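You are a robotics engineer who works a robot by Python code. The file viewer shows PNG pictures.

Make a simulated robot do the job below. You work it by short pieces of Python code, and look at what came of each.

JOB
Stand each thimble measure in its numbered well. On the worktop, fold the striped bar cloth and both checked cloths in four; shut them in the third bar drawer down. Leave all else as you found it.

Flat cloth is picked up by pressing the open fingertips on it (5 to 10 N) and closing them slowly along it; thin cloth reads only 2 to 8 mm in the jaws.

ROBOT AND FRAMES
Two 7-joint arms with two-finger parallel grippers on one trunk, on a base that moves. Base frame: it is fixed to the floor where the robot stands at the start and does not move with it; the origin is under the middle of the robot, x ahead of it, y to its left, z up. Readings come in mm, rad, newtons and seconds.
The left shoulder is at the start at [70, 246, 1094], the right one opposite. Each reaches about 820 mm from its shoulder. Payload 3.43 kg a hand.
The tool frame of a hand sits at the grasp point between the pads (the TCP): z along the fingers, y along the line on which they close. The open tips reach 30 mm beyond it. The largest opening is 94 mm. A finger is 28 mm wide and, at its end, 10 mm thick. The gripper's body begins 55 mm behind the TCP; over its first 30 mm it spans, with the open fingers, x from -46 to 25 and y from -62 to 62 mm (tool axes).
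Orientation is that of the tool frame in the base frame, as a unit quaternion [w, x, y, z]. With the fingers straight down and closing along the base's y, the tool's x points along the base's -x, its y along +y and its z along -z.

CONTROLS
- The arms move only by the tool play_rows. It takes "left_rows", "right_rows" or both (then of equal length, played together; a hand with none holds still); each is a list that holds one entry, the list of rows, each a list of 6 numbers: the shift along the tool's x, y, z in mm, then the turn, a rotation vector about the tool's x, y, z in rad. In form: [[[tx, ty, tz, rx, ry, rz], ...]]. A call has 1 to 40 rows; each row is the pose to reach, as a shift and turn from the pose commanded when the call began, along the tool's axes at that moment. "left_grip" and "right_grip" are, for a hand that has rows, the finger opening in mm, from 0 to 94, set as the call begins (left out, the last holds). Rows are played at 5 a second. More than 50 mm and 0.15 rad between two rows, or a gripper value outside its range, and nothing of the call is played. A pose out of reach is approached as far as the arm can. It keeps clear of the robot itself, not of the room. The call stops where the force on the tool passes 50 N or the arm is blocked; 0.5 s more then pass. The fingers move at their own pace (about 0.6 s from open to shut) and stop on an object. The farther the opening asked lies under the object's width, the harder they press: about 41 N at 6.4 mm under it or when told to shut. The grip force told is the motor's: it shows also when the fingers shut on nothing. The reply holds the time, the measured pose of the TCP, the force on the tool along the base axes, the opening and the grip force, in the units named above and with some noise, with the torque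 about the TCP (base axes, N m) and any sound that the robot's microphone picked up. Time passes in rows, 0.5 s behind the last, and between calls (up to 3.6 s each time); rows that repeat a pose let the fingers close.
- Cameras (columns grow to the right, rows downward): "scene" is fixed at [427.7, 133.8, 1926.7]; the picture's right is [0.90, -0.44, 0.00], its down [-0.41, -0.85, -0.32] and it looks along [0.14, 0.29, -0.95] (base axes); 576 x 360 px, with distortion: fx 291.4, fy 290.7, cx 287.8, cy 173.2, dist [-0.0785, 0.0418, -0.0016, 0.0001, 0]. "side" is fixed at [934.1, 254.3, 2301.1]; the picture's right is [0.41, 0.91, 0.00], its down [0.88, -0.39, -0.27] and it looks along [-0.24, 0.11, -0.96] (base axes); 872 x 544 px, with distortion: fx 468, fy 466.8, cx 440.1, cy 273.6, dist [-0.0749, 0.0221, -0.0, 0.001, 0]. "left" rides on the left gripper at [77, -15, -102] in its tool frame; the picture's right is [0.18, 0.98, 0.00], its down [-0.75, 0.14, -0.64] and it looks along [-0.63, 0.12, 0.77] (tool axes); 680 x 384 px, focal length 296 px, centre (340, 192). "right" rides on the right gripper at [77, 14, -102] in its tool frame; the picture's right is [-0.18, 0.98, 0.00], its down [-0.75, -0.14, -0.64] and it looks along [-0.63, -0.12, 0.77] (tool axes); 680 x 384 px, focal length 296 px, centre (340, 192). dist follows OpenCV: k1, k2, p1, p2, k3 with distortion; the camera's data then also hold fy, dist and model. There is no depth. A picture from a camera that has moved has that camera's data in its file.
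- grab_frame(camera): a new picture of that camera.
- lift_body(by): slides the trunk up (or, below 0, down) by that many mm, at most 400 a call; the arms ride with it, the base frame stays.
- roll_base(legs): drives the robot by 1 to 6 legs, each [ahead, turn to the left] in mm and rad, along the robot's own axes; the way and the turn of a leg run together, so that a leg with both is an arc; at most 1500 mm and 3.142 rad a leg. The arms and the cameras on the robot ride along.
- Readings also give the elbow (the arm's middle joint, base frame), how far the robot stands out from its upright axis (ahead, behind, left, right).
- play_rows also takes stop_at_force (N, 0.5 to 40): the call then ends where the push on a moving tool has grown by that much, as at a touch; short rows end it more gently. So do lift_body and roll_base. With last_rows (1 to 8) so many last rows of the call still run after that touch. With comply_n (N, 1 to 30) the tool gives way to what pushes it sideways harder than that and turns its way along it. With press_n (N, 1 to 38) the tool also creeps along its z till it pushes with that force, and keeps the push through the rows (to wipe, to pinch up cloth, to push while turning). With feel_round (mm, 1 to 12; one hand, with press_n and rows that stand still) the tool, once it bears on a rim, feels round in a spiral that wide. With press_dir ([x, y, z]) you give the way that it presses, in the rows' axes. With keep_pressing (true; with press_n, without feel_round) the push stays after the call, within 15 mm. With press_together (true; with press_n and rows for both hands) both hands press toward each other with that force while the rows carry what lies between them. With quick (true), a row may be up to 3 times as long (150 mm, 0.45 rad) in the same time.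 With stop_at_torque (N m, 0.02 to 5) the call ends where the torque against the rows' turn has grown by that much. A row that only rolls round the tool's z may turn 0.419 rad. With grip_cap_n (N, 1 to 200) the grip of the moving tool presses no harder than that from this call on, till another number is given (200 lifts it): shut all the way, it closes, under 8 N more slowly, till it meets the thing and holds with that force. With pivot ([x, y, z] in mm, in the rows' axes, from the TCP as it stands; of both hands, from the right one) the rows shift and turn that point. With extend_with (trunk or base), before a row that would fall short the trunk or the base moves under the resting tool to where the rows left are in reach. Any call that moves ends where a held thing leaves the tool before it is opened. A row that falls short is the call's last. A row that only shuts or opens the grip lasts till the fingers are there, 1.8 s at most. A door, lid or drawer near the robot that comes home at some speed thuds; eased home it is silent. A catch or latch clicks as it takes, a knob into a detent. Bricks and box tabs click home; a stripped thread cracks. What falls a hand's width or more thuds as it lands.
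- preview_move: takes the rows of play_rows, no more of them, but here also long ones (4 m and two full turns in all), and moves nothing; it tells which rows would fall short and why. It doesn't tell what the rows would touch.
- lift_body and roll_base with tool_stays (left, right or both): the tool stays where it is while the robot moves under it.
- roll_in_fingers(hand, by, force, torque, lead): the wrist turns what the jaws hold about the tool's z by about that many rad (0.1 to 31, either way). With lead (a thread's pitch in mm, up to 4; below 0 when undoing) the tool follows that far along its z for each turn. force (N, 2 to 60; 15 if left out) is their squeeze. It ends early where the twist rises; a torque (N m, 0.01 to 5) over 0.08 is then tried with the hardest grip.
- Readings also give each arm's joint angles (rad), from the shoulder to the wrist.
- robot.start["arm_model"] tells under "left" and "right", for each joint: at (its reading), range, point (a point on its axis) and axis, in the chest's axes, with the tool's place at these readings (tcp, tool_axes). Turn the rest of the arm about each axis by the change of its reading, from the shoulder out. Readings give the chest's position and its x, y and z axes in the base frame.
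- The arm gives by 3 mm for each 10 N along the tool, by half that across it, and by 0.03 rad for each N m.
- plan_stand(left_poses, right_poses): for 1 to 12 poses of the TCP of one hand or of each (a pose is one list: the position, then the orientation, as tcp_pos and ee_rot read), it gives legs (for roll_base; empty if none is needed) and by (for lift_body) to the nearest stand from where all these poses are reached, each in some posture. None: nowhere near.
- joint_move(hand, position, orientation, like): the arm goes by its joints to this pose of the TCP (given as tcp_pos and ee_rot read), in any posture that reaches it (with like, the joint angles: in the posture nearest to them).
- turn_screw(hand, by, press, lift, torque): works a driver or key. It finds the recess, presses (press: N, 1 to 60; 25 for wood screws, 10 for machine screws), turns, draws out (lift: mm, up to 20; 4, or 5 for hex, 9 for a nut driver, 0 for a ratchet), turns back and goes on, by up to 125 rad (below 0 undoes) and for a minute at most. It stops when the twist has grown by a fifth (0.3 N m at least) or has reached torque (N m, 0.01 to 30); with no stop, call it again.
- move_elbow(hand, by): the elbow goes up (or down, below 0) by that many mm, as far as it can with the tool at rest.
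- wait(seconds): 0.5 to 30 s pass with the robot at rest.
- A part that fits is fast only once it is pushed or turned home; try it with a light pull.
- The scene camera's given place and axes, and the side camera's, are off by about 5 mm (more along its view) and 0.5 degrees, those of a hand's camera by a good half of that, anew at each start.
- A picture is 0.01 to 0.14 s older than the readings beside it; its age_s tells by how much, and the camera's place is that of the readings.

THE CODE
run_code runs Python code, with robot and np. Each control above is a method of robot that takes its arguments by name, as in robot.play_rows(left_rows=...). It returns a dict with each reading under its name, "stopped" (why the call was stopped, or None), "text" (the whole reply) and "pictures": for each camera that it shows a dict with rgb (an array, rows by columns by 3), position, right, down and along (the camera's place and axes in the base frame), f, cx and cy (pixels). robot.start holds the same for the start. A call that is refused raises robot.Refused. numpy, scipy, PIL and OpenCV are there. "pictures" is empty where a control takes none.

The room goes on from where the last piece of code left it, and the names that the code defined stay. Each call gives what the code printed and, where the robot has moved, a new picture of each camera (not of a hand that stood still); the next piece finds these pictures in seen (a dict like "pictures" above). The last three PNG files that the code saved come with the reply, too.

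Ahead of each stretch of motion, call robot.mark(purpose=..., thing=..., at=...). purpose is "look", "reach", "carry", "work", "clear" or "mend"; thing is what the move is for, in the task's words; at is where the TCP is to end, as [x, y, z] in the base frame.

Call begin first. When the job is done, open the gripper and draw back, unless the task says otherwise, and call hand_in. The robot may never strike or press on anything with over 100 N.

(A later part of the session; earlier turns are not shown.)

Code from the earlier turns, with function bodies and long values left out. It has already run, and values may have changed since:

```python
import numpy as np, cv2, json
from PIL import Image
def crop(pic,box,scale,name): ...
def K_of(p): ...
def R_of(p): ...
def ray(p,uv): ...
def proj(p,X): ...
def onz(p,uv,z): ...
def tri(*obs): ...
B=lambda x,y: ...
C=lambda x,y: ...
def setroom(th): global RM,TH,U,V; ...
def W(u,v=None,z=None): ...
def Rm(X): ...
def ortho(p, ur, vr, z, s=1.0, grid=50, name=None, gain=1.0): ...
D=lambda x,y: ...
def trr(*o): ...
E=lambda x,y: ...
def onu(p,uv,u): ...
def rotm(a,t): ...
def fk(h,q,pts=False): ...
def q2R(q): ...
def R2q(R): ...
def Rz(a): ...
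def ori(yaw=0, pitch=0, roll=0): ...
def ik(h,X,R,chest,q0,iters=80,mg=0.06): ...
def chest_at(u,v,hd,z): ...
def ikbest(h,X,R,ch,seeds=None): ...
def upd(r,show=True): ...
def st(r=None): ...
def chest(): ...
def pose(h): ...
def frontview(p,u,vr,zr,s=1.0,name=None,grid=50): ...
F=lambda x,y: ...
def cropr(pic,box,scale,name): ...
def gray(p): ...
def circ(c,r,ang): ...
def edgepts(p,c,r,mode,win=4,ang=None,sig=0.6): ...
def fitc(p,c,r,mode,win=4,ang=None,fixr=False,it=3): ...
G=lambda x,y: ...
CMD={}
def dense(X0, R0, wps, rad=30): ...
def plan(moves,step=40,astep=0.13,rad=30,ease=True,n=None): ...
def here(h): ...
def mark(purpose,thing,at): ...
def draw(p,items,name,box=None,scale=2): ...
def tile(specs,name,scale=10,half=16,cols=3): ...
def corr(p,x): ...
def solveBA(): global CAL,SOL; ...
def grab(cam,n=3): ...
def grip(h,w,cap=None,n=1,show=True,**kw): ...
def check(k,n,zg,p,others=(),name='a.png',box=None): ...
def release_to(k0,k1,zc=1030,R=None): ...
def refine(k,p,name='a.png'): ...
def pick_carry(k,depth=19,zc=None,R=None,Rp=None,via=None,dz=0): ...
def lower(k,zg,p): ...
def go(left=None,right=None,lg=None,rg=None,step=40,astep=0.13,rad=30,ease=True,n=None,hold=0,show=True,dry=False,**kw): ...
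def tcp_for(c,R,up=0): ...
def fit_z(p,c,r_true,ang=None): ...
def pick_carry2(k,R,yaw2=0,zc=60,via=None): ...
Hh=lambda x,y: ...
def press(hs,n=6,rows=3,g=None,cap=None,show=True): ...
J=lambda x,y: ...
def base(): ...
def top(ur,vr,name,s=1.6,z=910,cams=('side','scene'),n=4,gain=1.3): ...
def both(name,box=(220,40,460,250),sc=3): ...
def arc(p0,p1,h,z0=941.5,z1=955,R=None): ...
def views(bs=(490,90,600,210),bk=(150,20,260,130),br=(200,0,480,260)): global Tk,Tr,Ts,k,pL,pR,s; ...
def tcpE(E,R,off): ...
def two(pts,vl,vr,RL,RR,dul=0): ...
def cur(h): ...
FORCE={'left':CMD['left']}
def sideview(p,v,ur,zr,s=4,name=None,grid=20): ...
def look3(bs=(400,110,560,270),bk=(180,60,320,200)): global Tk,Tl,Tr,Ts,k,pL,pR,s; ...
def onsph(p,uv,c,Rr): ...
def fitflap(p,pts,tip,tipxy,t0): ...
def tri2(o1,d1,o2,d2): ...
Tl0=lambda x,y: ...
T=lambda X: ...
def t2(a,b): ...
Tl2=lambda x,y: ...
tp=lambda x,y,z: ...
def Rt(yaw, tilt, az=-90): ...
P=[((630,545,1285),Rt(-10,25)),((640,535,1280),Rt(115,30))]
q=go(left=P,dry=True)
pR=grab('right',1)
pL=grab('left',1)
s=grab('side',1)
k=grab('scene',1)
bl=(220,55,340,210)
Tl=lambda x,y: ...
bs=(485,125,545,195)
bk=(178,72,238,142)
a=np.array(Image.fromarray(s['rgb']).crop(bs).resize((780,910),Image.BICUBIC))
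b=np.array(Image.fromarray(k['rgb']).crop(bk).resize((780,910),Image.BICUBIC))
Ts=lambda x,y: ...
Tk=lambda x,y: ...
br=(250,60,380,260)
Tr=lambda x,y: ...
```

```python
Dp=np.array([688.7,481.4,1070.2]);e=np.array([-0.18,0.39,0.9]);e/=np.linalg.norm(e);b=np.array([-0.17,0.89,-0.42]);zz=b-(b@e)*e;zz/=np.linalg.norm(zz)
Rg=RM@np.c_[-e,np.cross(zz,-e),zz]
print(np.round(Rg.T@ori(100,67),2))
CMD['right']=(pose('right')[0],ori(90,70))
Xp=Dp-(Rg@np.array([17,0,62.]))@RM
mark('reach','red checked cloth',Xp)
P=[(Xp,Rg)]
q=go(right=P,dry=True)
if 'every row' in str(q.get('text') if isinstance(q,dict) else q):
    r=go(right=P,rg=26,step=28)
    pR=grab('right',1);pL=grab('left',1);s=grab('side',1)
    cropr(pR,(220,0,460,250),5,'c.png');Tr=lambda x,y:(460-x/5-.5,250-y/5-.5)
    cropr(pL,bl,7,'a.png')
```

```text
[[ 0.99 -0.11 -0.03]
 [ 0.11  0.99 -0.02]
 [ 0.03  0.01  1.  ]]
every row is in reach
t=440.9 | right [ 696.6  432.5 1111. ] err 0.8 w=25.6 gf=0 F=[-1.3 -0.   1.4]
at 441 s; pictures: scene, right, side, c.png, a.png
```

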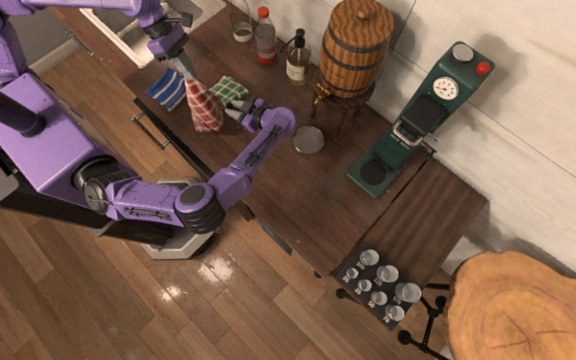

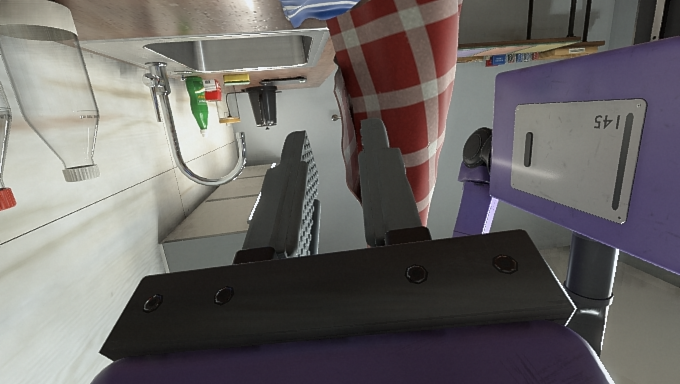

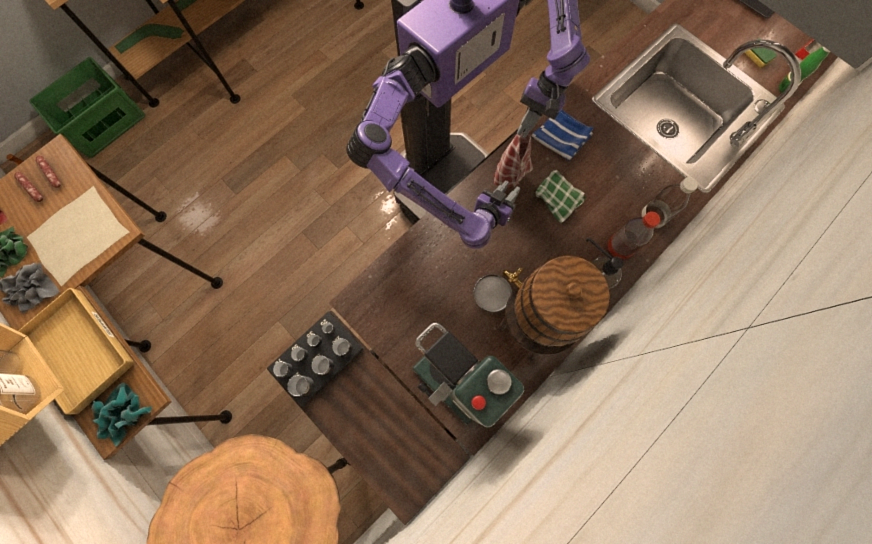

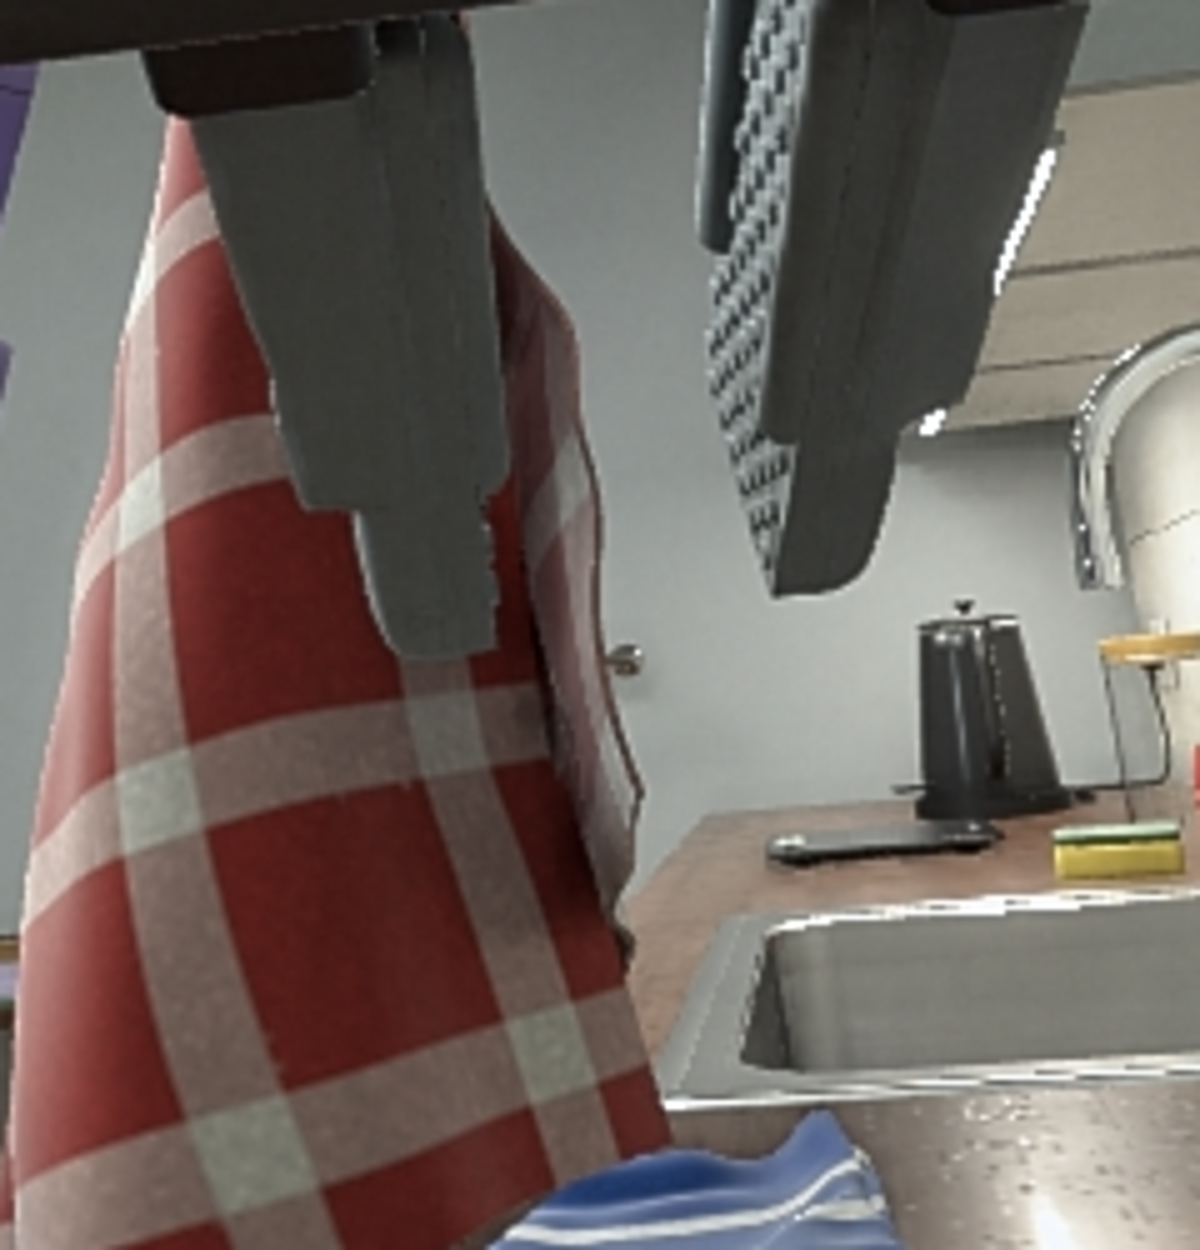

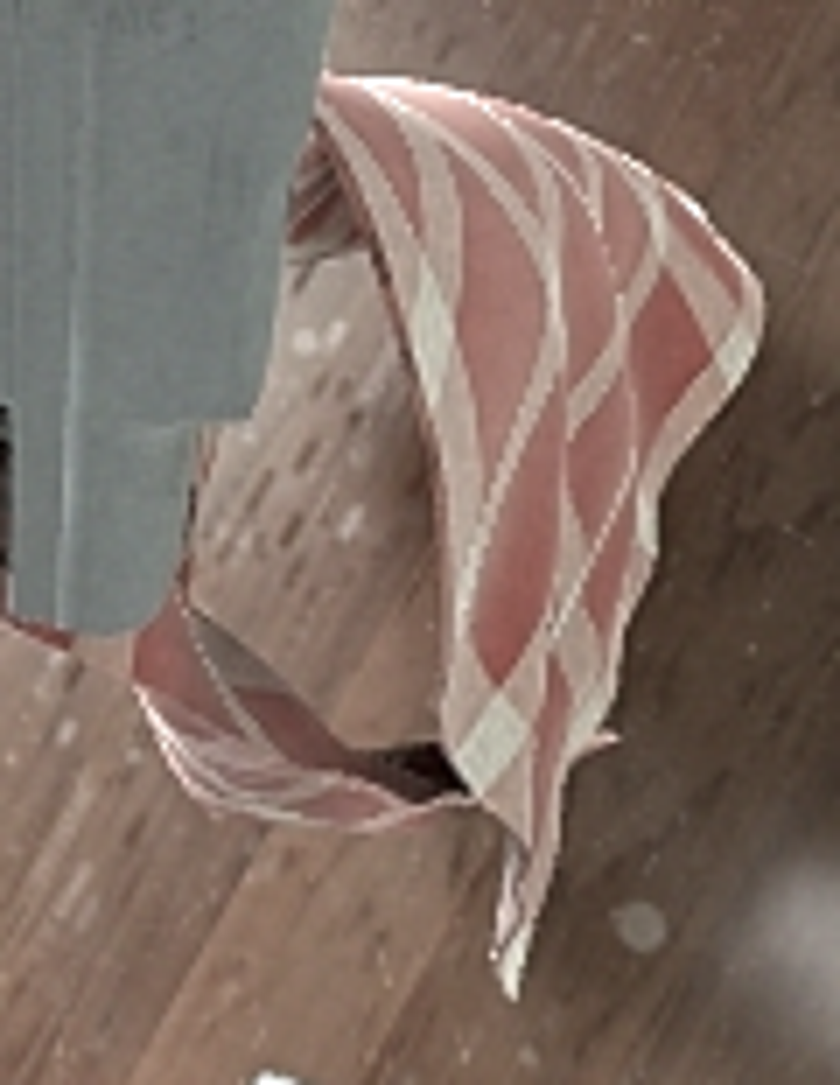

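```python
Xh,Rh=pose('right');X,e=tri((pR,Tr(640,797)),(pL,Tl(512,998)));dt=Rh.T@(X-Xh);print(dt.round(1),e)
Xc,Rc=cur('right');tp=lambda x,y,z:((Xc+Rc@np.array([x,y,z]))@RM,Rc)
tg=tp(dt[0]-16,dt[1],dt[2]-13)
mark('reach','red checked cloth',tg[0])
r=go(right=[tg],step=11)
pR=grab('right',1);cropr(pR,(220,0,460,250),5,'c.png')
r=go(right=[tg],rg=0,hold=4,grip_cap_n=25)
pR=grab('right',1);cropr(pR,(220,0,460,250),5,'a.png')
```

```text
[18.2  1.  60.4] [0.8, 0.8]
t=442.7 | right [ 687.8  473.6 1089.6] err 0.5 w=25.6 gf=0 F=[-0.8 -0.5  1.5] 
t=444.8 | right [ 687.8  473.5 1088.8] err 0.9 w=1.9 gf=24 F=[-1.4 -1.2  2. ]
at 445 s; pictures: scene, right, side, c.png, a.png
```

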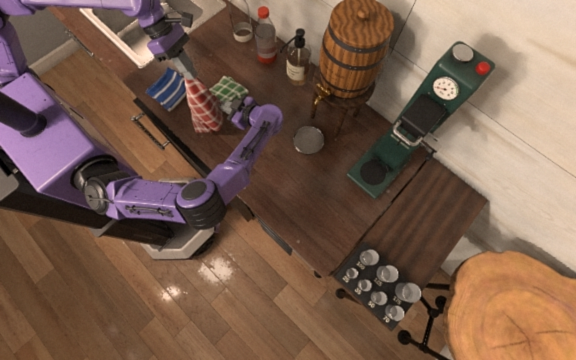

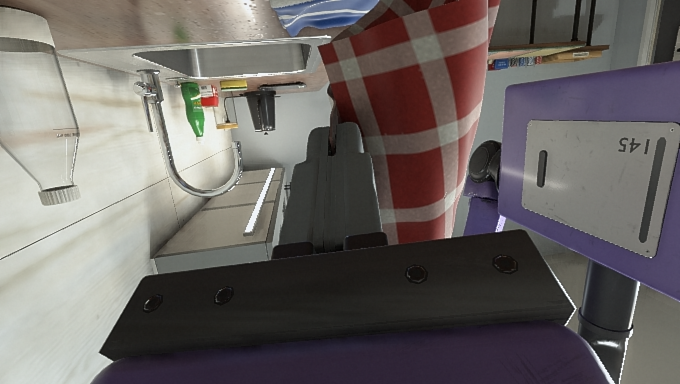

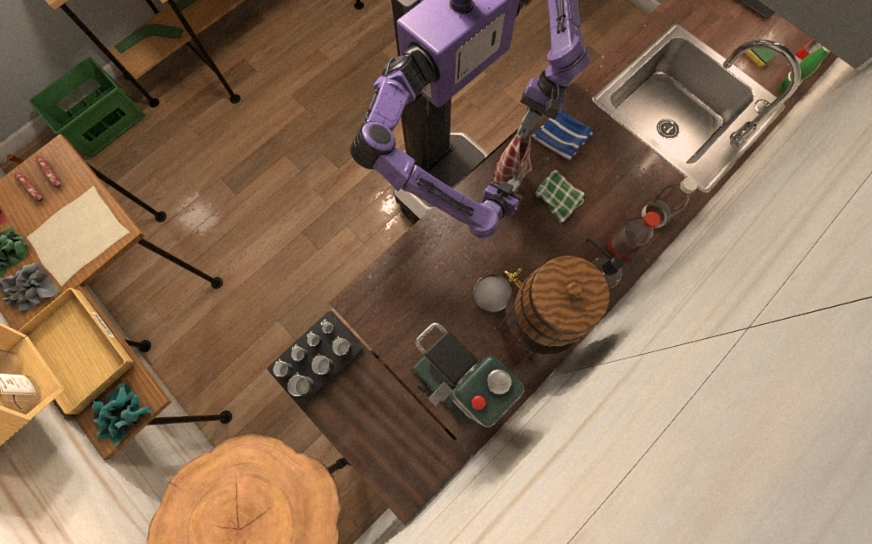

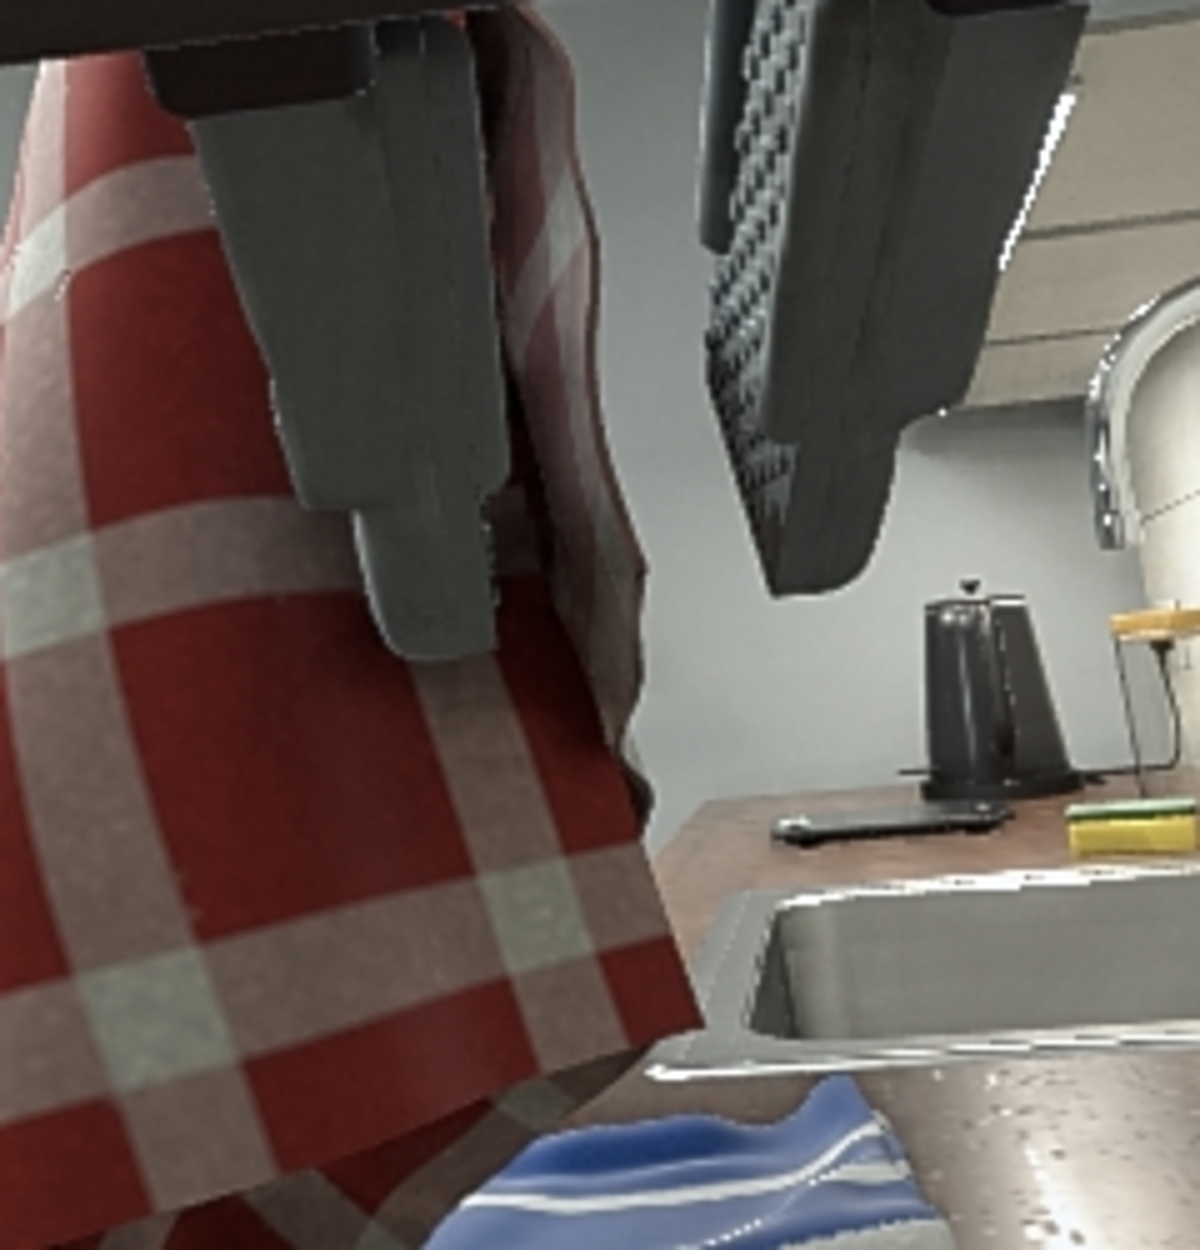

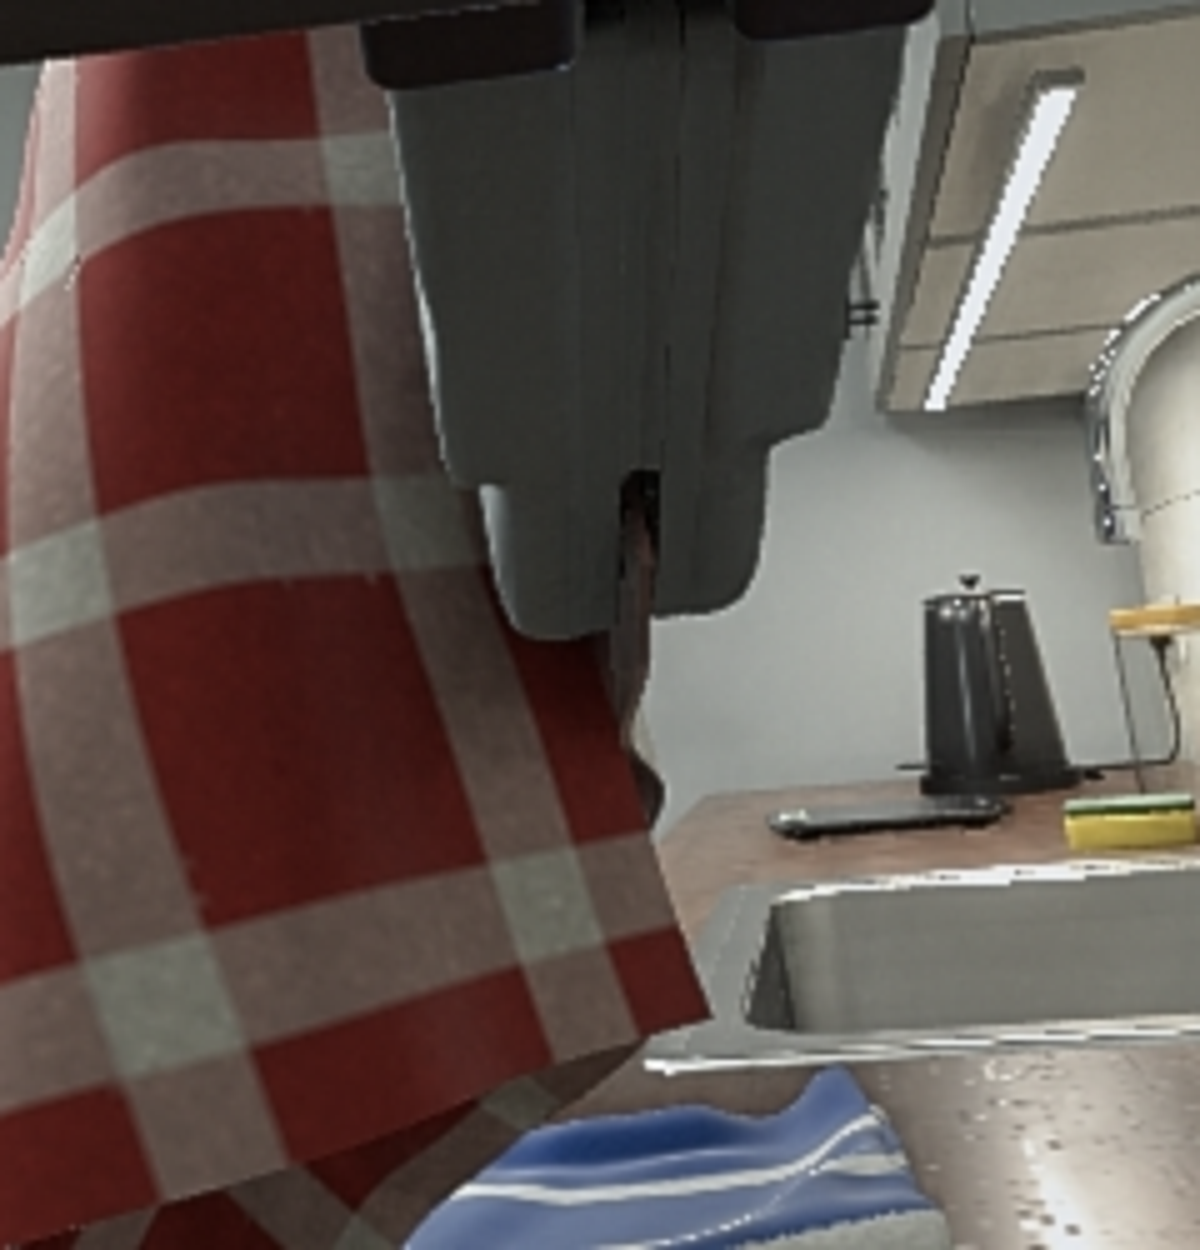

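```python
st()
```

```text
t=444.8 stop=None
 left room [ 640.5  533.7 1279.7] w=1.9 gf=25 F=[ 0.1  0.3 -0.8] q=[ 2.78 -0.22  0.71  1.27  0.72 -1.32  3.  ]
 right room [ 687.8  473.5 1088.8] w=1.9 gf=24 F=[-1.4 -1.2  2. ] q=[ 2.28  0.98  0.53  1.65  0.45 -1.44 -1.57]
at 445 s; pictures: none, as the robot has not moved
```

```python
print(CMD.keys(), FORCE)
look3(bs=(380,90,620,300),bk=(160,40,360,220))
```

```text
dict_keys(['right', 'left']) {}
at 445 s; pictures: a.png, b.png, c.png
```

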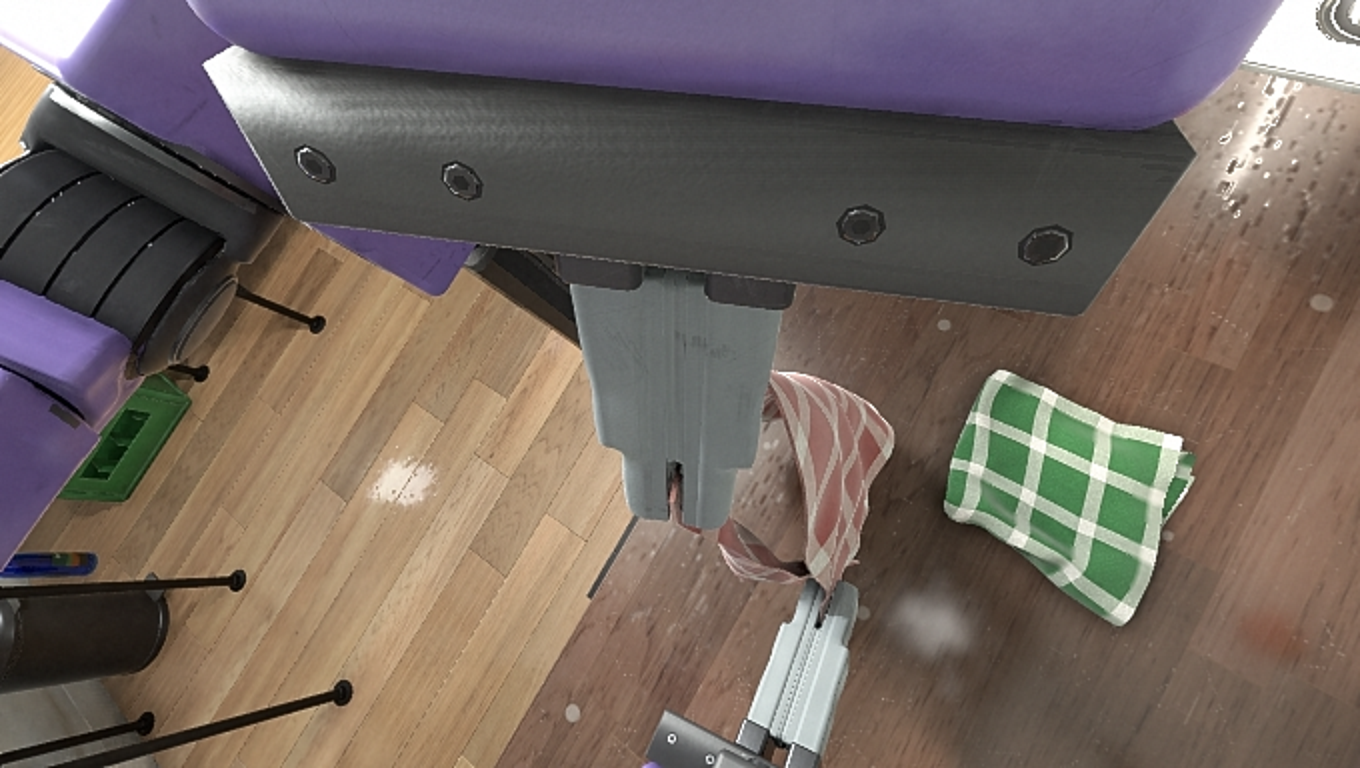

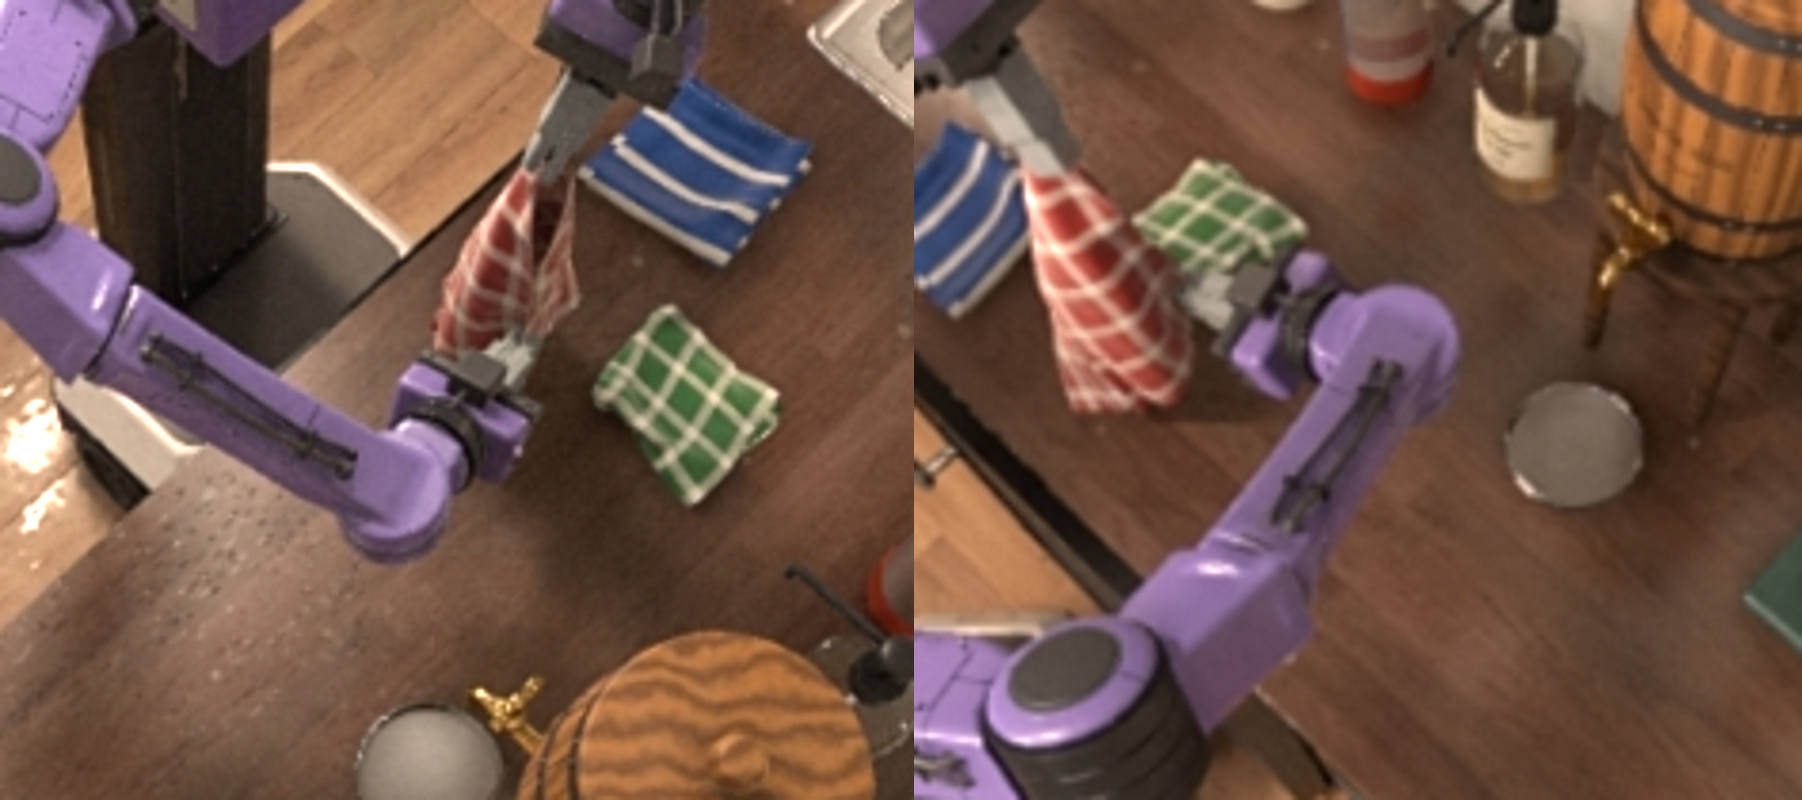

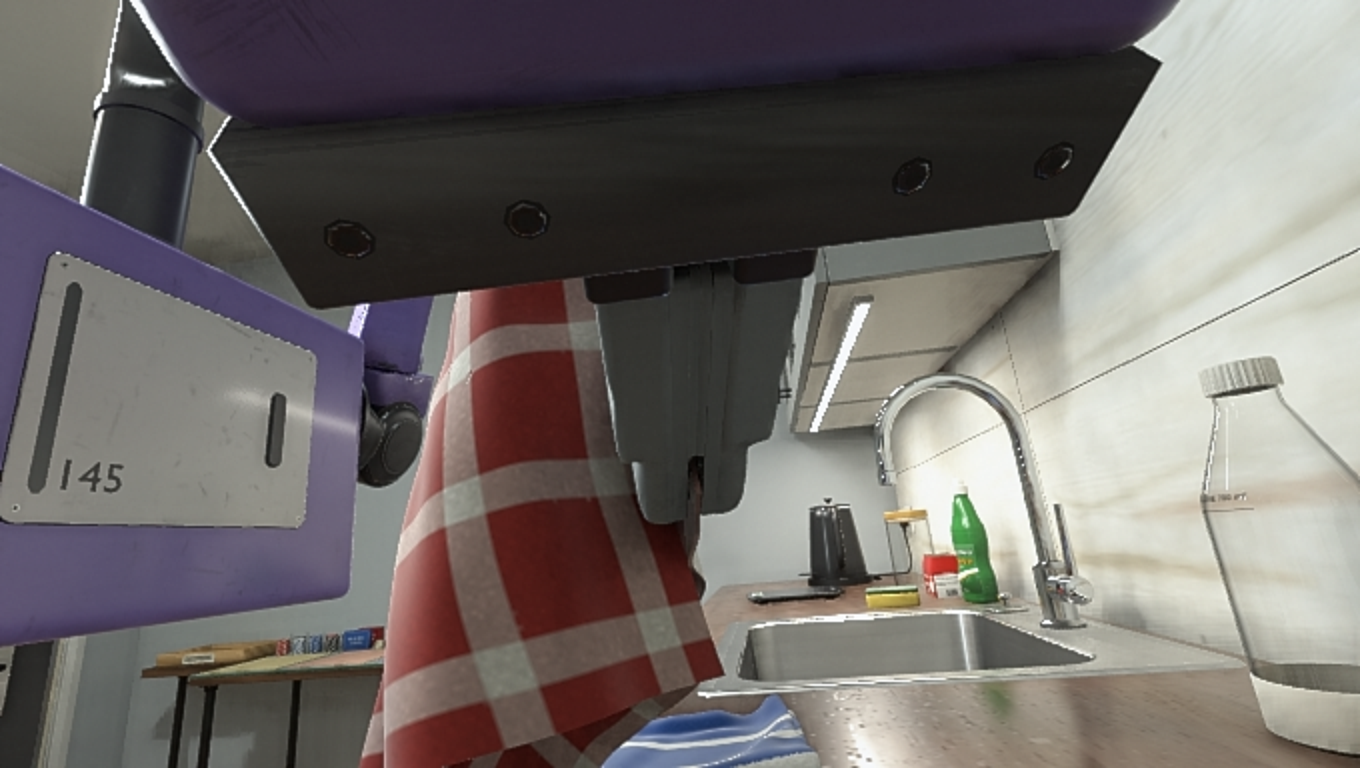

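```python
Lw=[((625,532,1265),Rt(50,28)),((605,528,1245),Rt(-15,20)),((590,522,1218),ori(-90,3))]
Rw=[((660,410,1115),ori(97,50)),((625,350,1165),ori(93,25)),((590,310,1218),ori(90,0))]
rows,ab=plan({'left':Lw,'right':Rw},40,0.13,30,True,None)
print(len(rows['left']))
for (a,Ra),(b,Rb) in zip(ab['left'],ab['right']):
    pa=a+Ra[:,2]*22;pb=b+Rb[:,2]*22
    print(Rm(a),Rm(b),round(np.linalg.norm(pa-pb)))
r=go(left=Lw,right=Rw,dry=True)
```

```text
29
[ 639.1  534.8 1279.1] [ 685.6  469.5 1091.3] 187
[ 637.4  534.5 1277.4] [ 681.8  460.6 1094.9] 184
[ 635.7  534.1 1275.7] [ 678.   451.7 1098.4] 182
[ 634.   533.8 1274. ] [ 674.1  442.8 1102. ] 180
[ 632.3  533.5 1272.3] [ 670.2  433.8 1105.6] 178
[ 630.3  533.1 1270.3] [ 666.1  424.5 1109.7] 177
[ 628.4  532.7 1268.4] [ 661.8  415.5 1114.4] 176
[ 626.4  532.3 1266.4] [ 657.9  407.7 1119. ] 175
[ 624.5  531.9 1264.5] [ 654.9  401.9 1122.8] 174
[ 622.6  531.5 1262.6] [ 651.9  396.3 1126.8] 174
[ 620.6  531.1 1260.6] [ 648.8  390.8 1131. ] 173
[ 618.7  530.7 1258.7] [ 645.5  385.2 1135.7] 173
[ 616.6  530.3 1256.6] [ 642.2  379.4 1140.5] 173
[ 614.3  529.9 1254.3] [ 638.8  373.7 1145.3] 174
[ 612.   529.4 1251.9] [ 635.6  368.2 1149.9] 174
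[ 609.8  528.9 1249.4] [ 632.4  363.  1154.5] 175
[ 607.7  528.3 1246.9] [ 629.1  357.9 1159.2] 176
[ 605.7  527.8 1244.3] [ 625.8  353.  1164.1] 178
[ 604.   527.3 1241.9] [ 622.4  348.3 1169.1] 180
[ 602.4  526.8 1239.6] [ 619.   343.8 1174.2] 182
[ 600.8  526.3 1237.2] [ 615.5  339.4 1179.4] 184
[ 599.4  525.7 1234.8] [ 612.   335.1 1184.7] 187
[ 598.   525.2 1232.3] [ 608.5  331.2 1189.9] 190
[ 596.5  524.6 1229.7] [ 605.2  327.3 1195. ] 193
[ 595.1  524.  1227.1] [ 601.8  323.5 1200.1] 196
[ 593.6  523.4 1224.5] [ 598.4  319.6 1205.2] 200
[ 592.2  522.9 1221.9] [ 595.1  315.8 1210.3] 204
[ 590.7  522.3 1219.3] [ 591.7  311.9 1215.4] 209
[ 590.  522. 1218.] [ 590.  310. 1218.] 211
left hand would fall short: row 26, 27, 28, 29 (row 26: joint 1, 7 at its end (1 is at the shoulder); short by 2.0 mm and 2.845 rad; another posture of the arm reaches the last pose; with extend_with the robot looks for a place from which the rows are in reach)
at 445 s; pictures: scene, side
```

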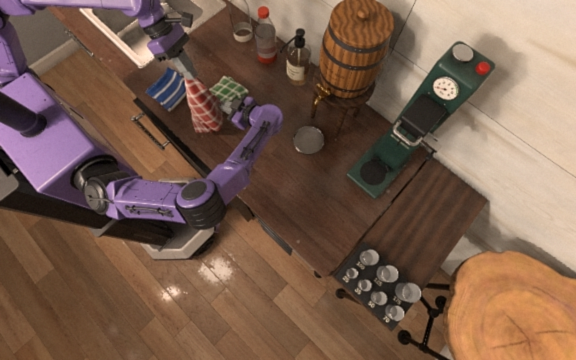

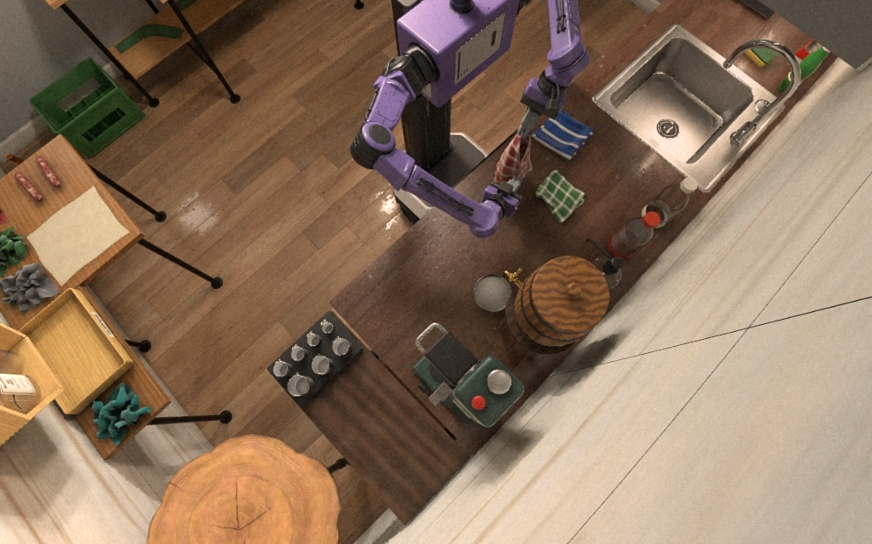

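```python
for j in robot.start['arm_model']['left']['joints'] if 'joints' in robot.start['arm_model']['left'] else []: print(j['range'])
for end,Rr in [((590,530,1218),ori(-90,3)),((590,522,1218),ori(-90,10)),((590,540,1218),ori(-90,3)),((590,522,1218),ori(-70,3)),((590,522,1200),ori(-90,3)),((590,522,1218),ori(-90,15))]:
    Lw2=Lw[:2]+[(end,Rr)]
    print(end,end=' ');r=go(left=Lw2,right=Rw,dry=True)
```

```text
(590, 530, 1218) left hand would fall short: row 26, 27, 28, 29 (row 26: joint 1, 7 at its end (1 is at the shoulder); short by 2.0 mm and 2.845 rad; another posture of the arm reaches the last pose; with extend_with the robot looks for a place from which the rows are in reach)
(590, 522, 1218) left hand would fall short: row 26, 27, 28, 29 (row 26: joint 1, 7 at its end (1 is at the shoulder); short by 2.0 mm and 2.845 rad; another posture of the arm reaches the last pose; with extend_with the robot looks for a place from which the rows are in reach)
(590, 540, 1218) left hand would fall short: row 26, 27, 28, 29 (row 26: joint 1, 7 at its end (1 is at the shoulder); short by 2.0 mm and 2.845 rad; another posture of the arm reaches the last pose; with extend_with the robot looks for a place from which the rows are in reach)
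(590, 522, 1218) left hand would fall short: row 26, 27 (row 26: joint 1, 7 at its end (1 is at the shoulder); short by 2.0 mm and 2.932 rad; another posture of the arm reaches the last pose; with extend_with the robot looks for a place from which the rows are in reach)
(590, 522, 1200) left hand would fall short: row 26, 27, 28, 29 (row 26: joint 1, 7 at its end (1 is at the shoulder); short by 3.0 mm and 2.793 rad; another posture of the arm reaches the last pose; with extend_with the robot looks for a place from which the rows are in reach)
(590, 522, 1218) left hand would fall short: row 26, 27, 28, 29 (row 26: joint 1, 7 at its end (1 is at the shoulder); short by 2.0 mm and 2.81 rad; another posture of the arm reaches the last pose; with extend_with the robot looks for a place from which the rows are in reach)
at 445 s; pictures: scene, side
```

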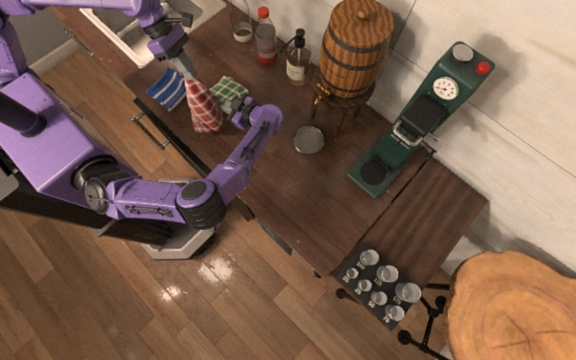

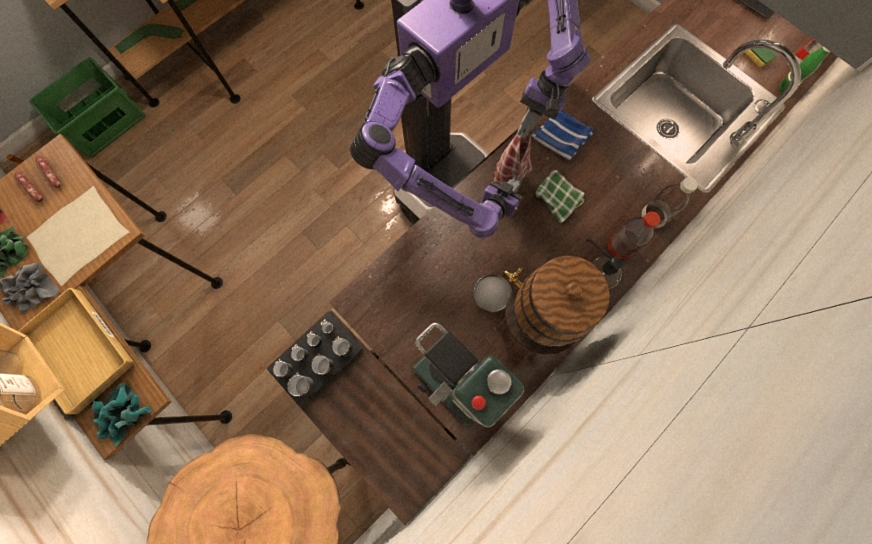

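```python
r=go(left=Lw[:2],right=Rw[:2],dry=True)
if 'every row' in r['text']:
    mark('work','red checked cloth: spread it by two corners',(590,522,1218))
    r=go(left=Lw[:2],right=Rw[:2])
    r=go(left=Lw[2:],right=Rw[2:],dry=True)
    if 'every row' in r['text']:
        r=go(left=Lw[2:],right=Rw[2:],stop_at_force=5)
st()
look3(bs=(380,90,620,300),bk=(160,40,360,220))
```

```text
every row is in reach
t=449.2 | left [ 604.9  527.2 1245.1] err 0.8 w=1.9 gf=24 F=[ 0.2 -0.6 -0.3] | right [ 625.5  349.5 1164.8] err 0.7 w=1.9 gf=24 F=[-0.5  0.1  0.8] 
every row is in reach
t=453.0 | left [ 590.7  520.9 1217.9] err 1.4 w=1.9 gf=25 F=[-0.1 -0.8 -0.4] | right [ 590.6  309.9 1217.9] err 0.6 w=1.9 gf=24 F=[0.1 0.7 0.6] 
t=453.0 stop=None
 left room [ 590.7  520.9 1217.9] w=1.9 gf=25 F=[-0.1 -0.8 -0.4] q=[ 2.36 -0.22  1.32  1.17 -0.12 -1.81  0.27]
 right room [ 590.6  309.9 1217.9] w=1.9 gf=24 F=[0.1 0.7 0.6] q=[ 2.93  1.34  0.71  1.96 -0.18 -2.48 -0.03]
at 454 s; pictures: scene, right, left, side, a.png, b.png, c.png
```

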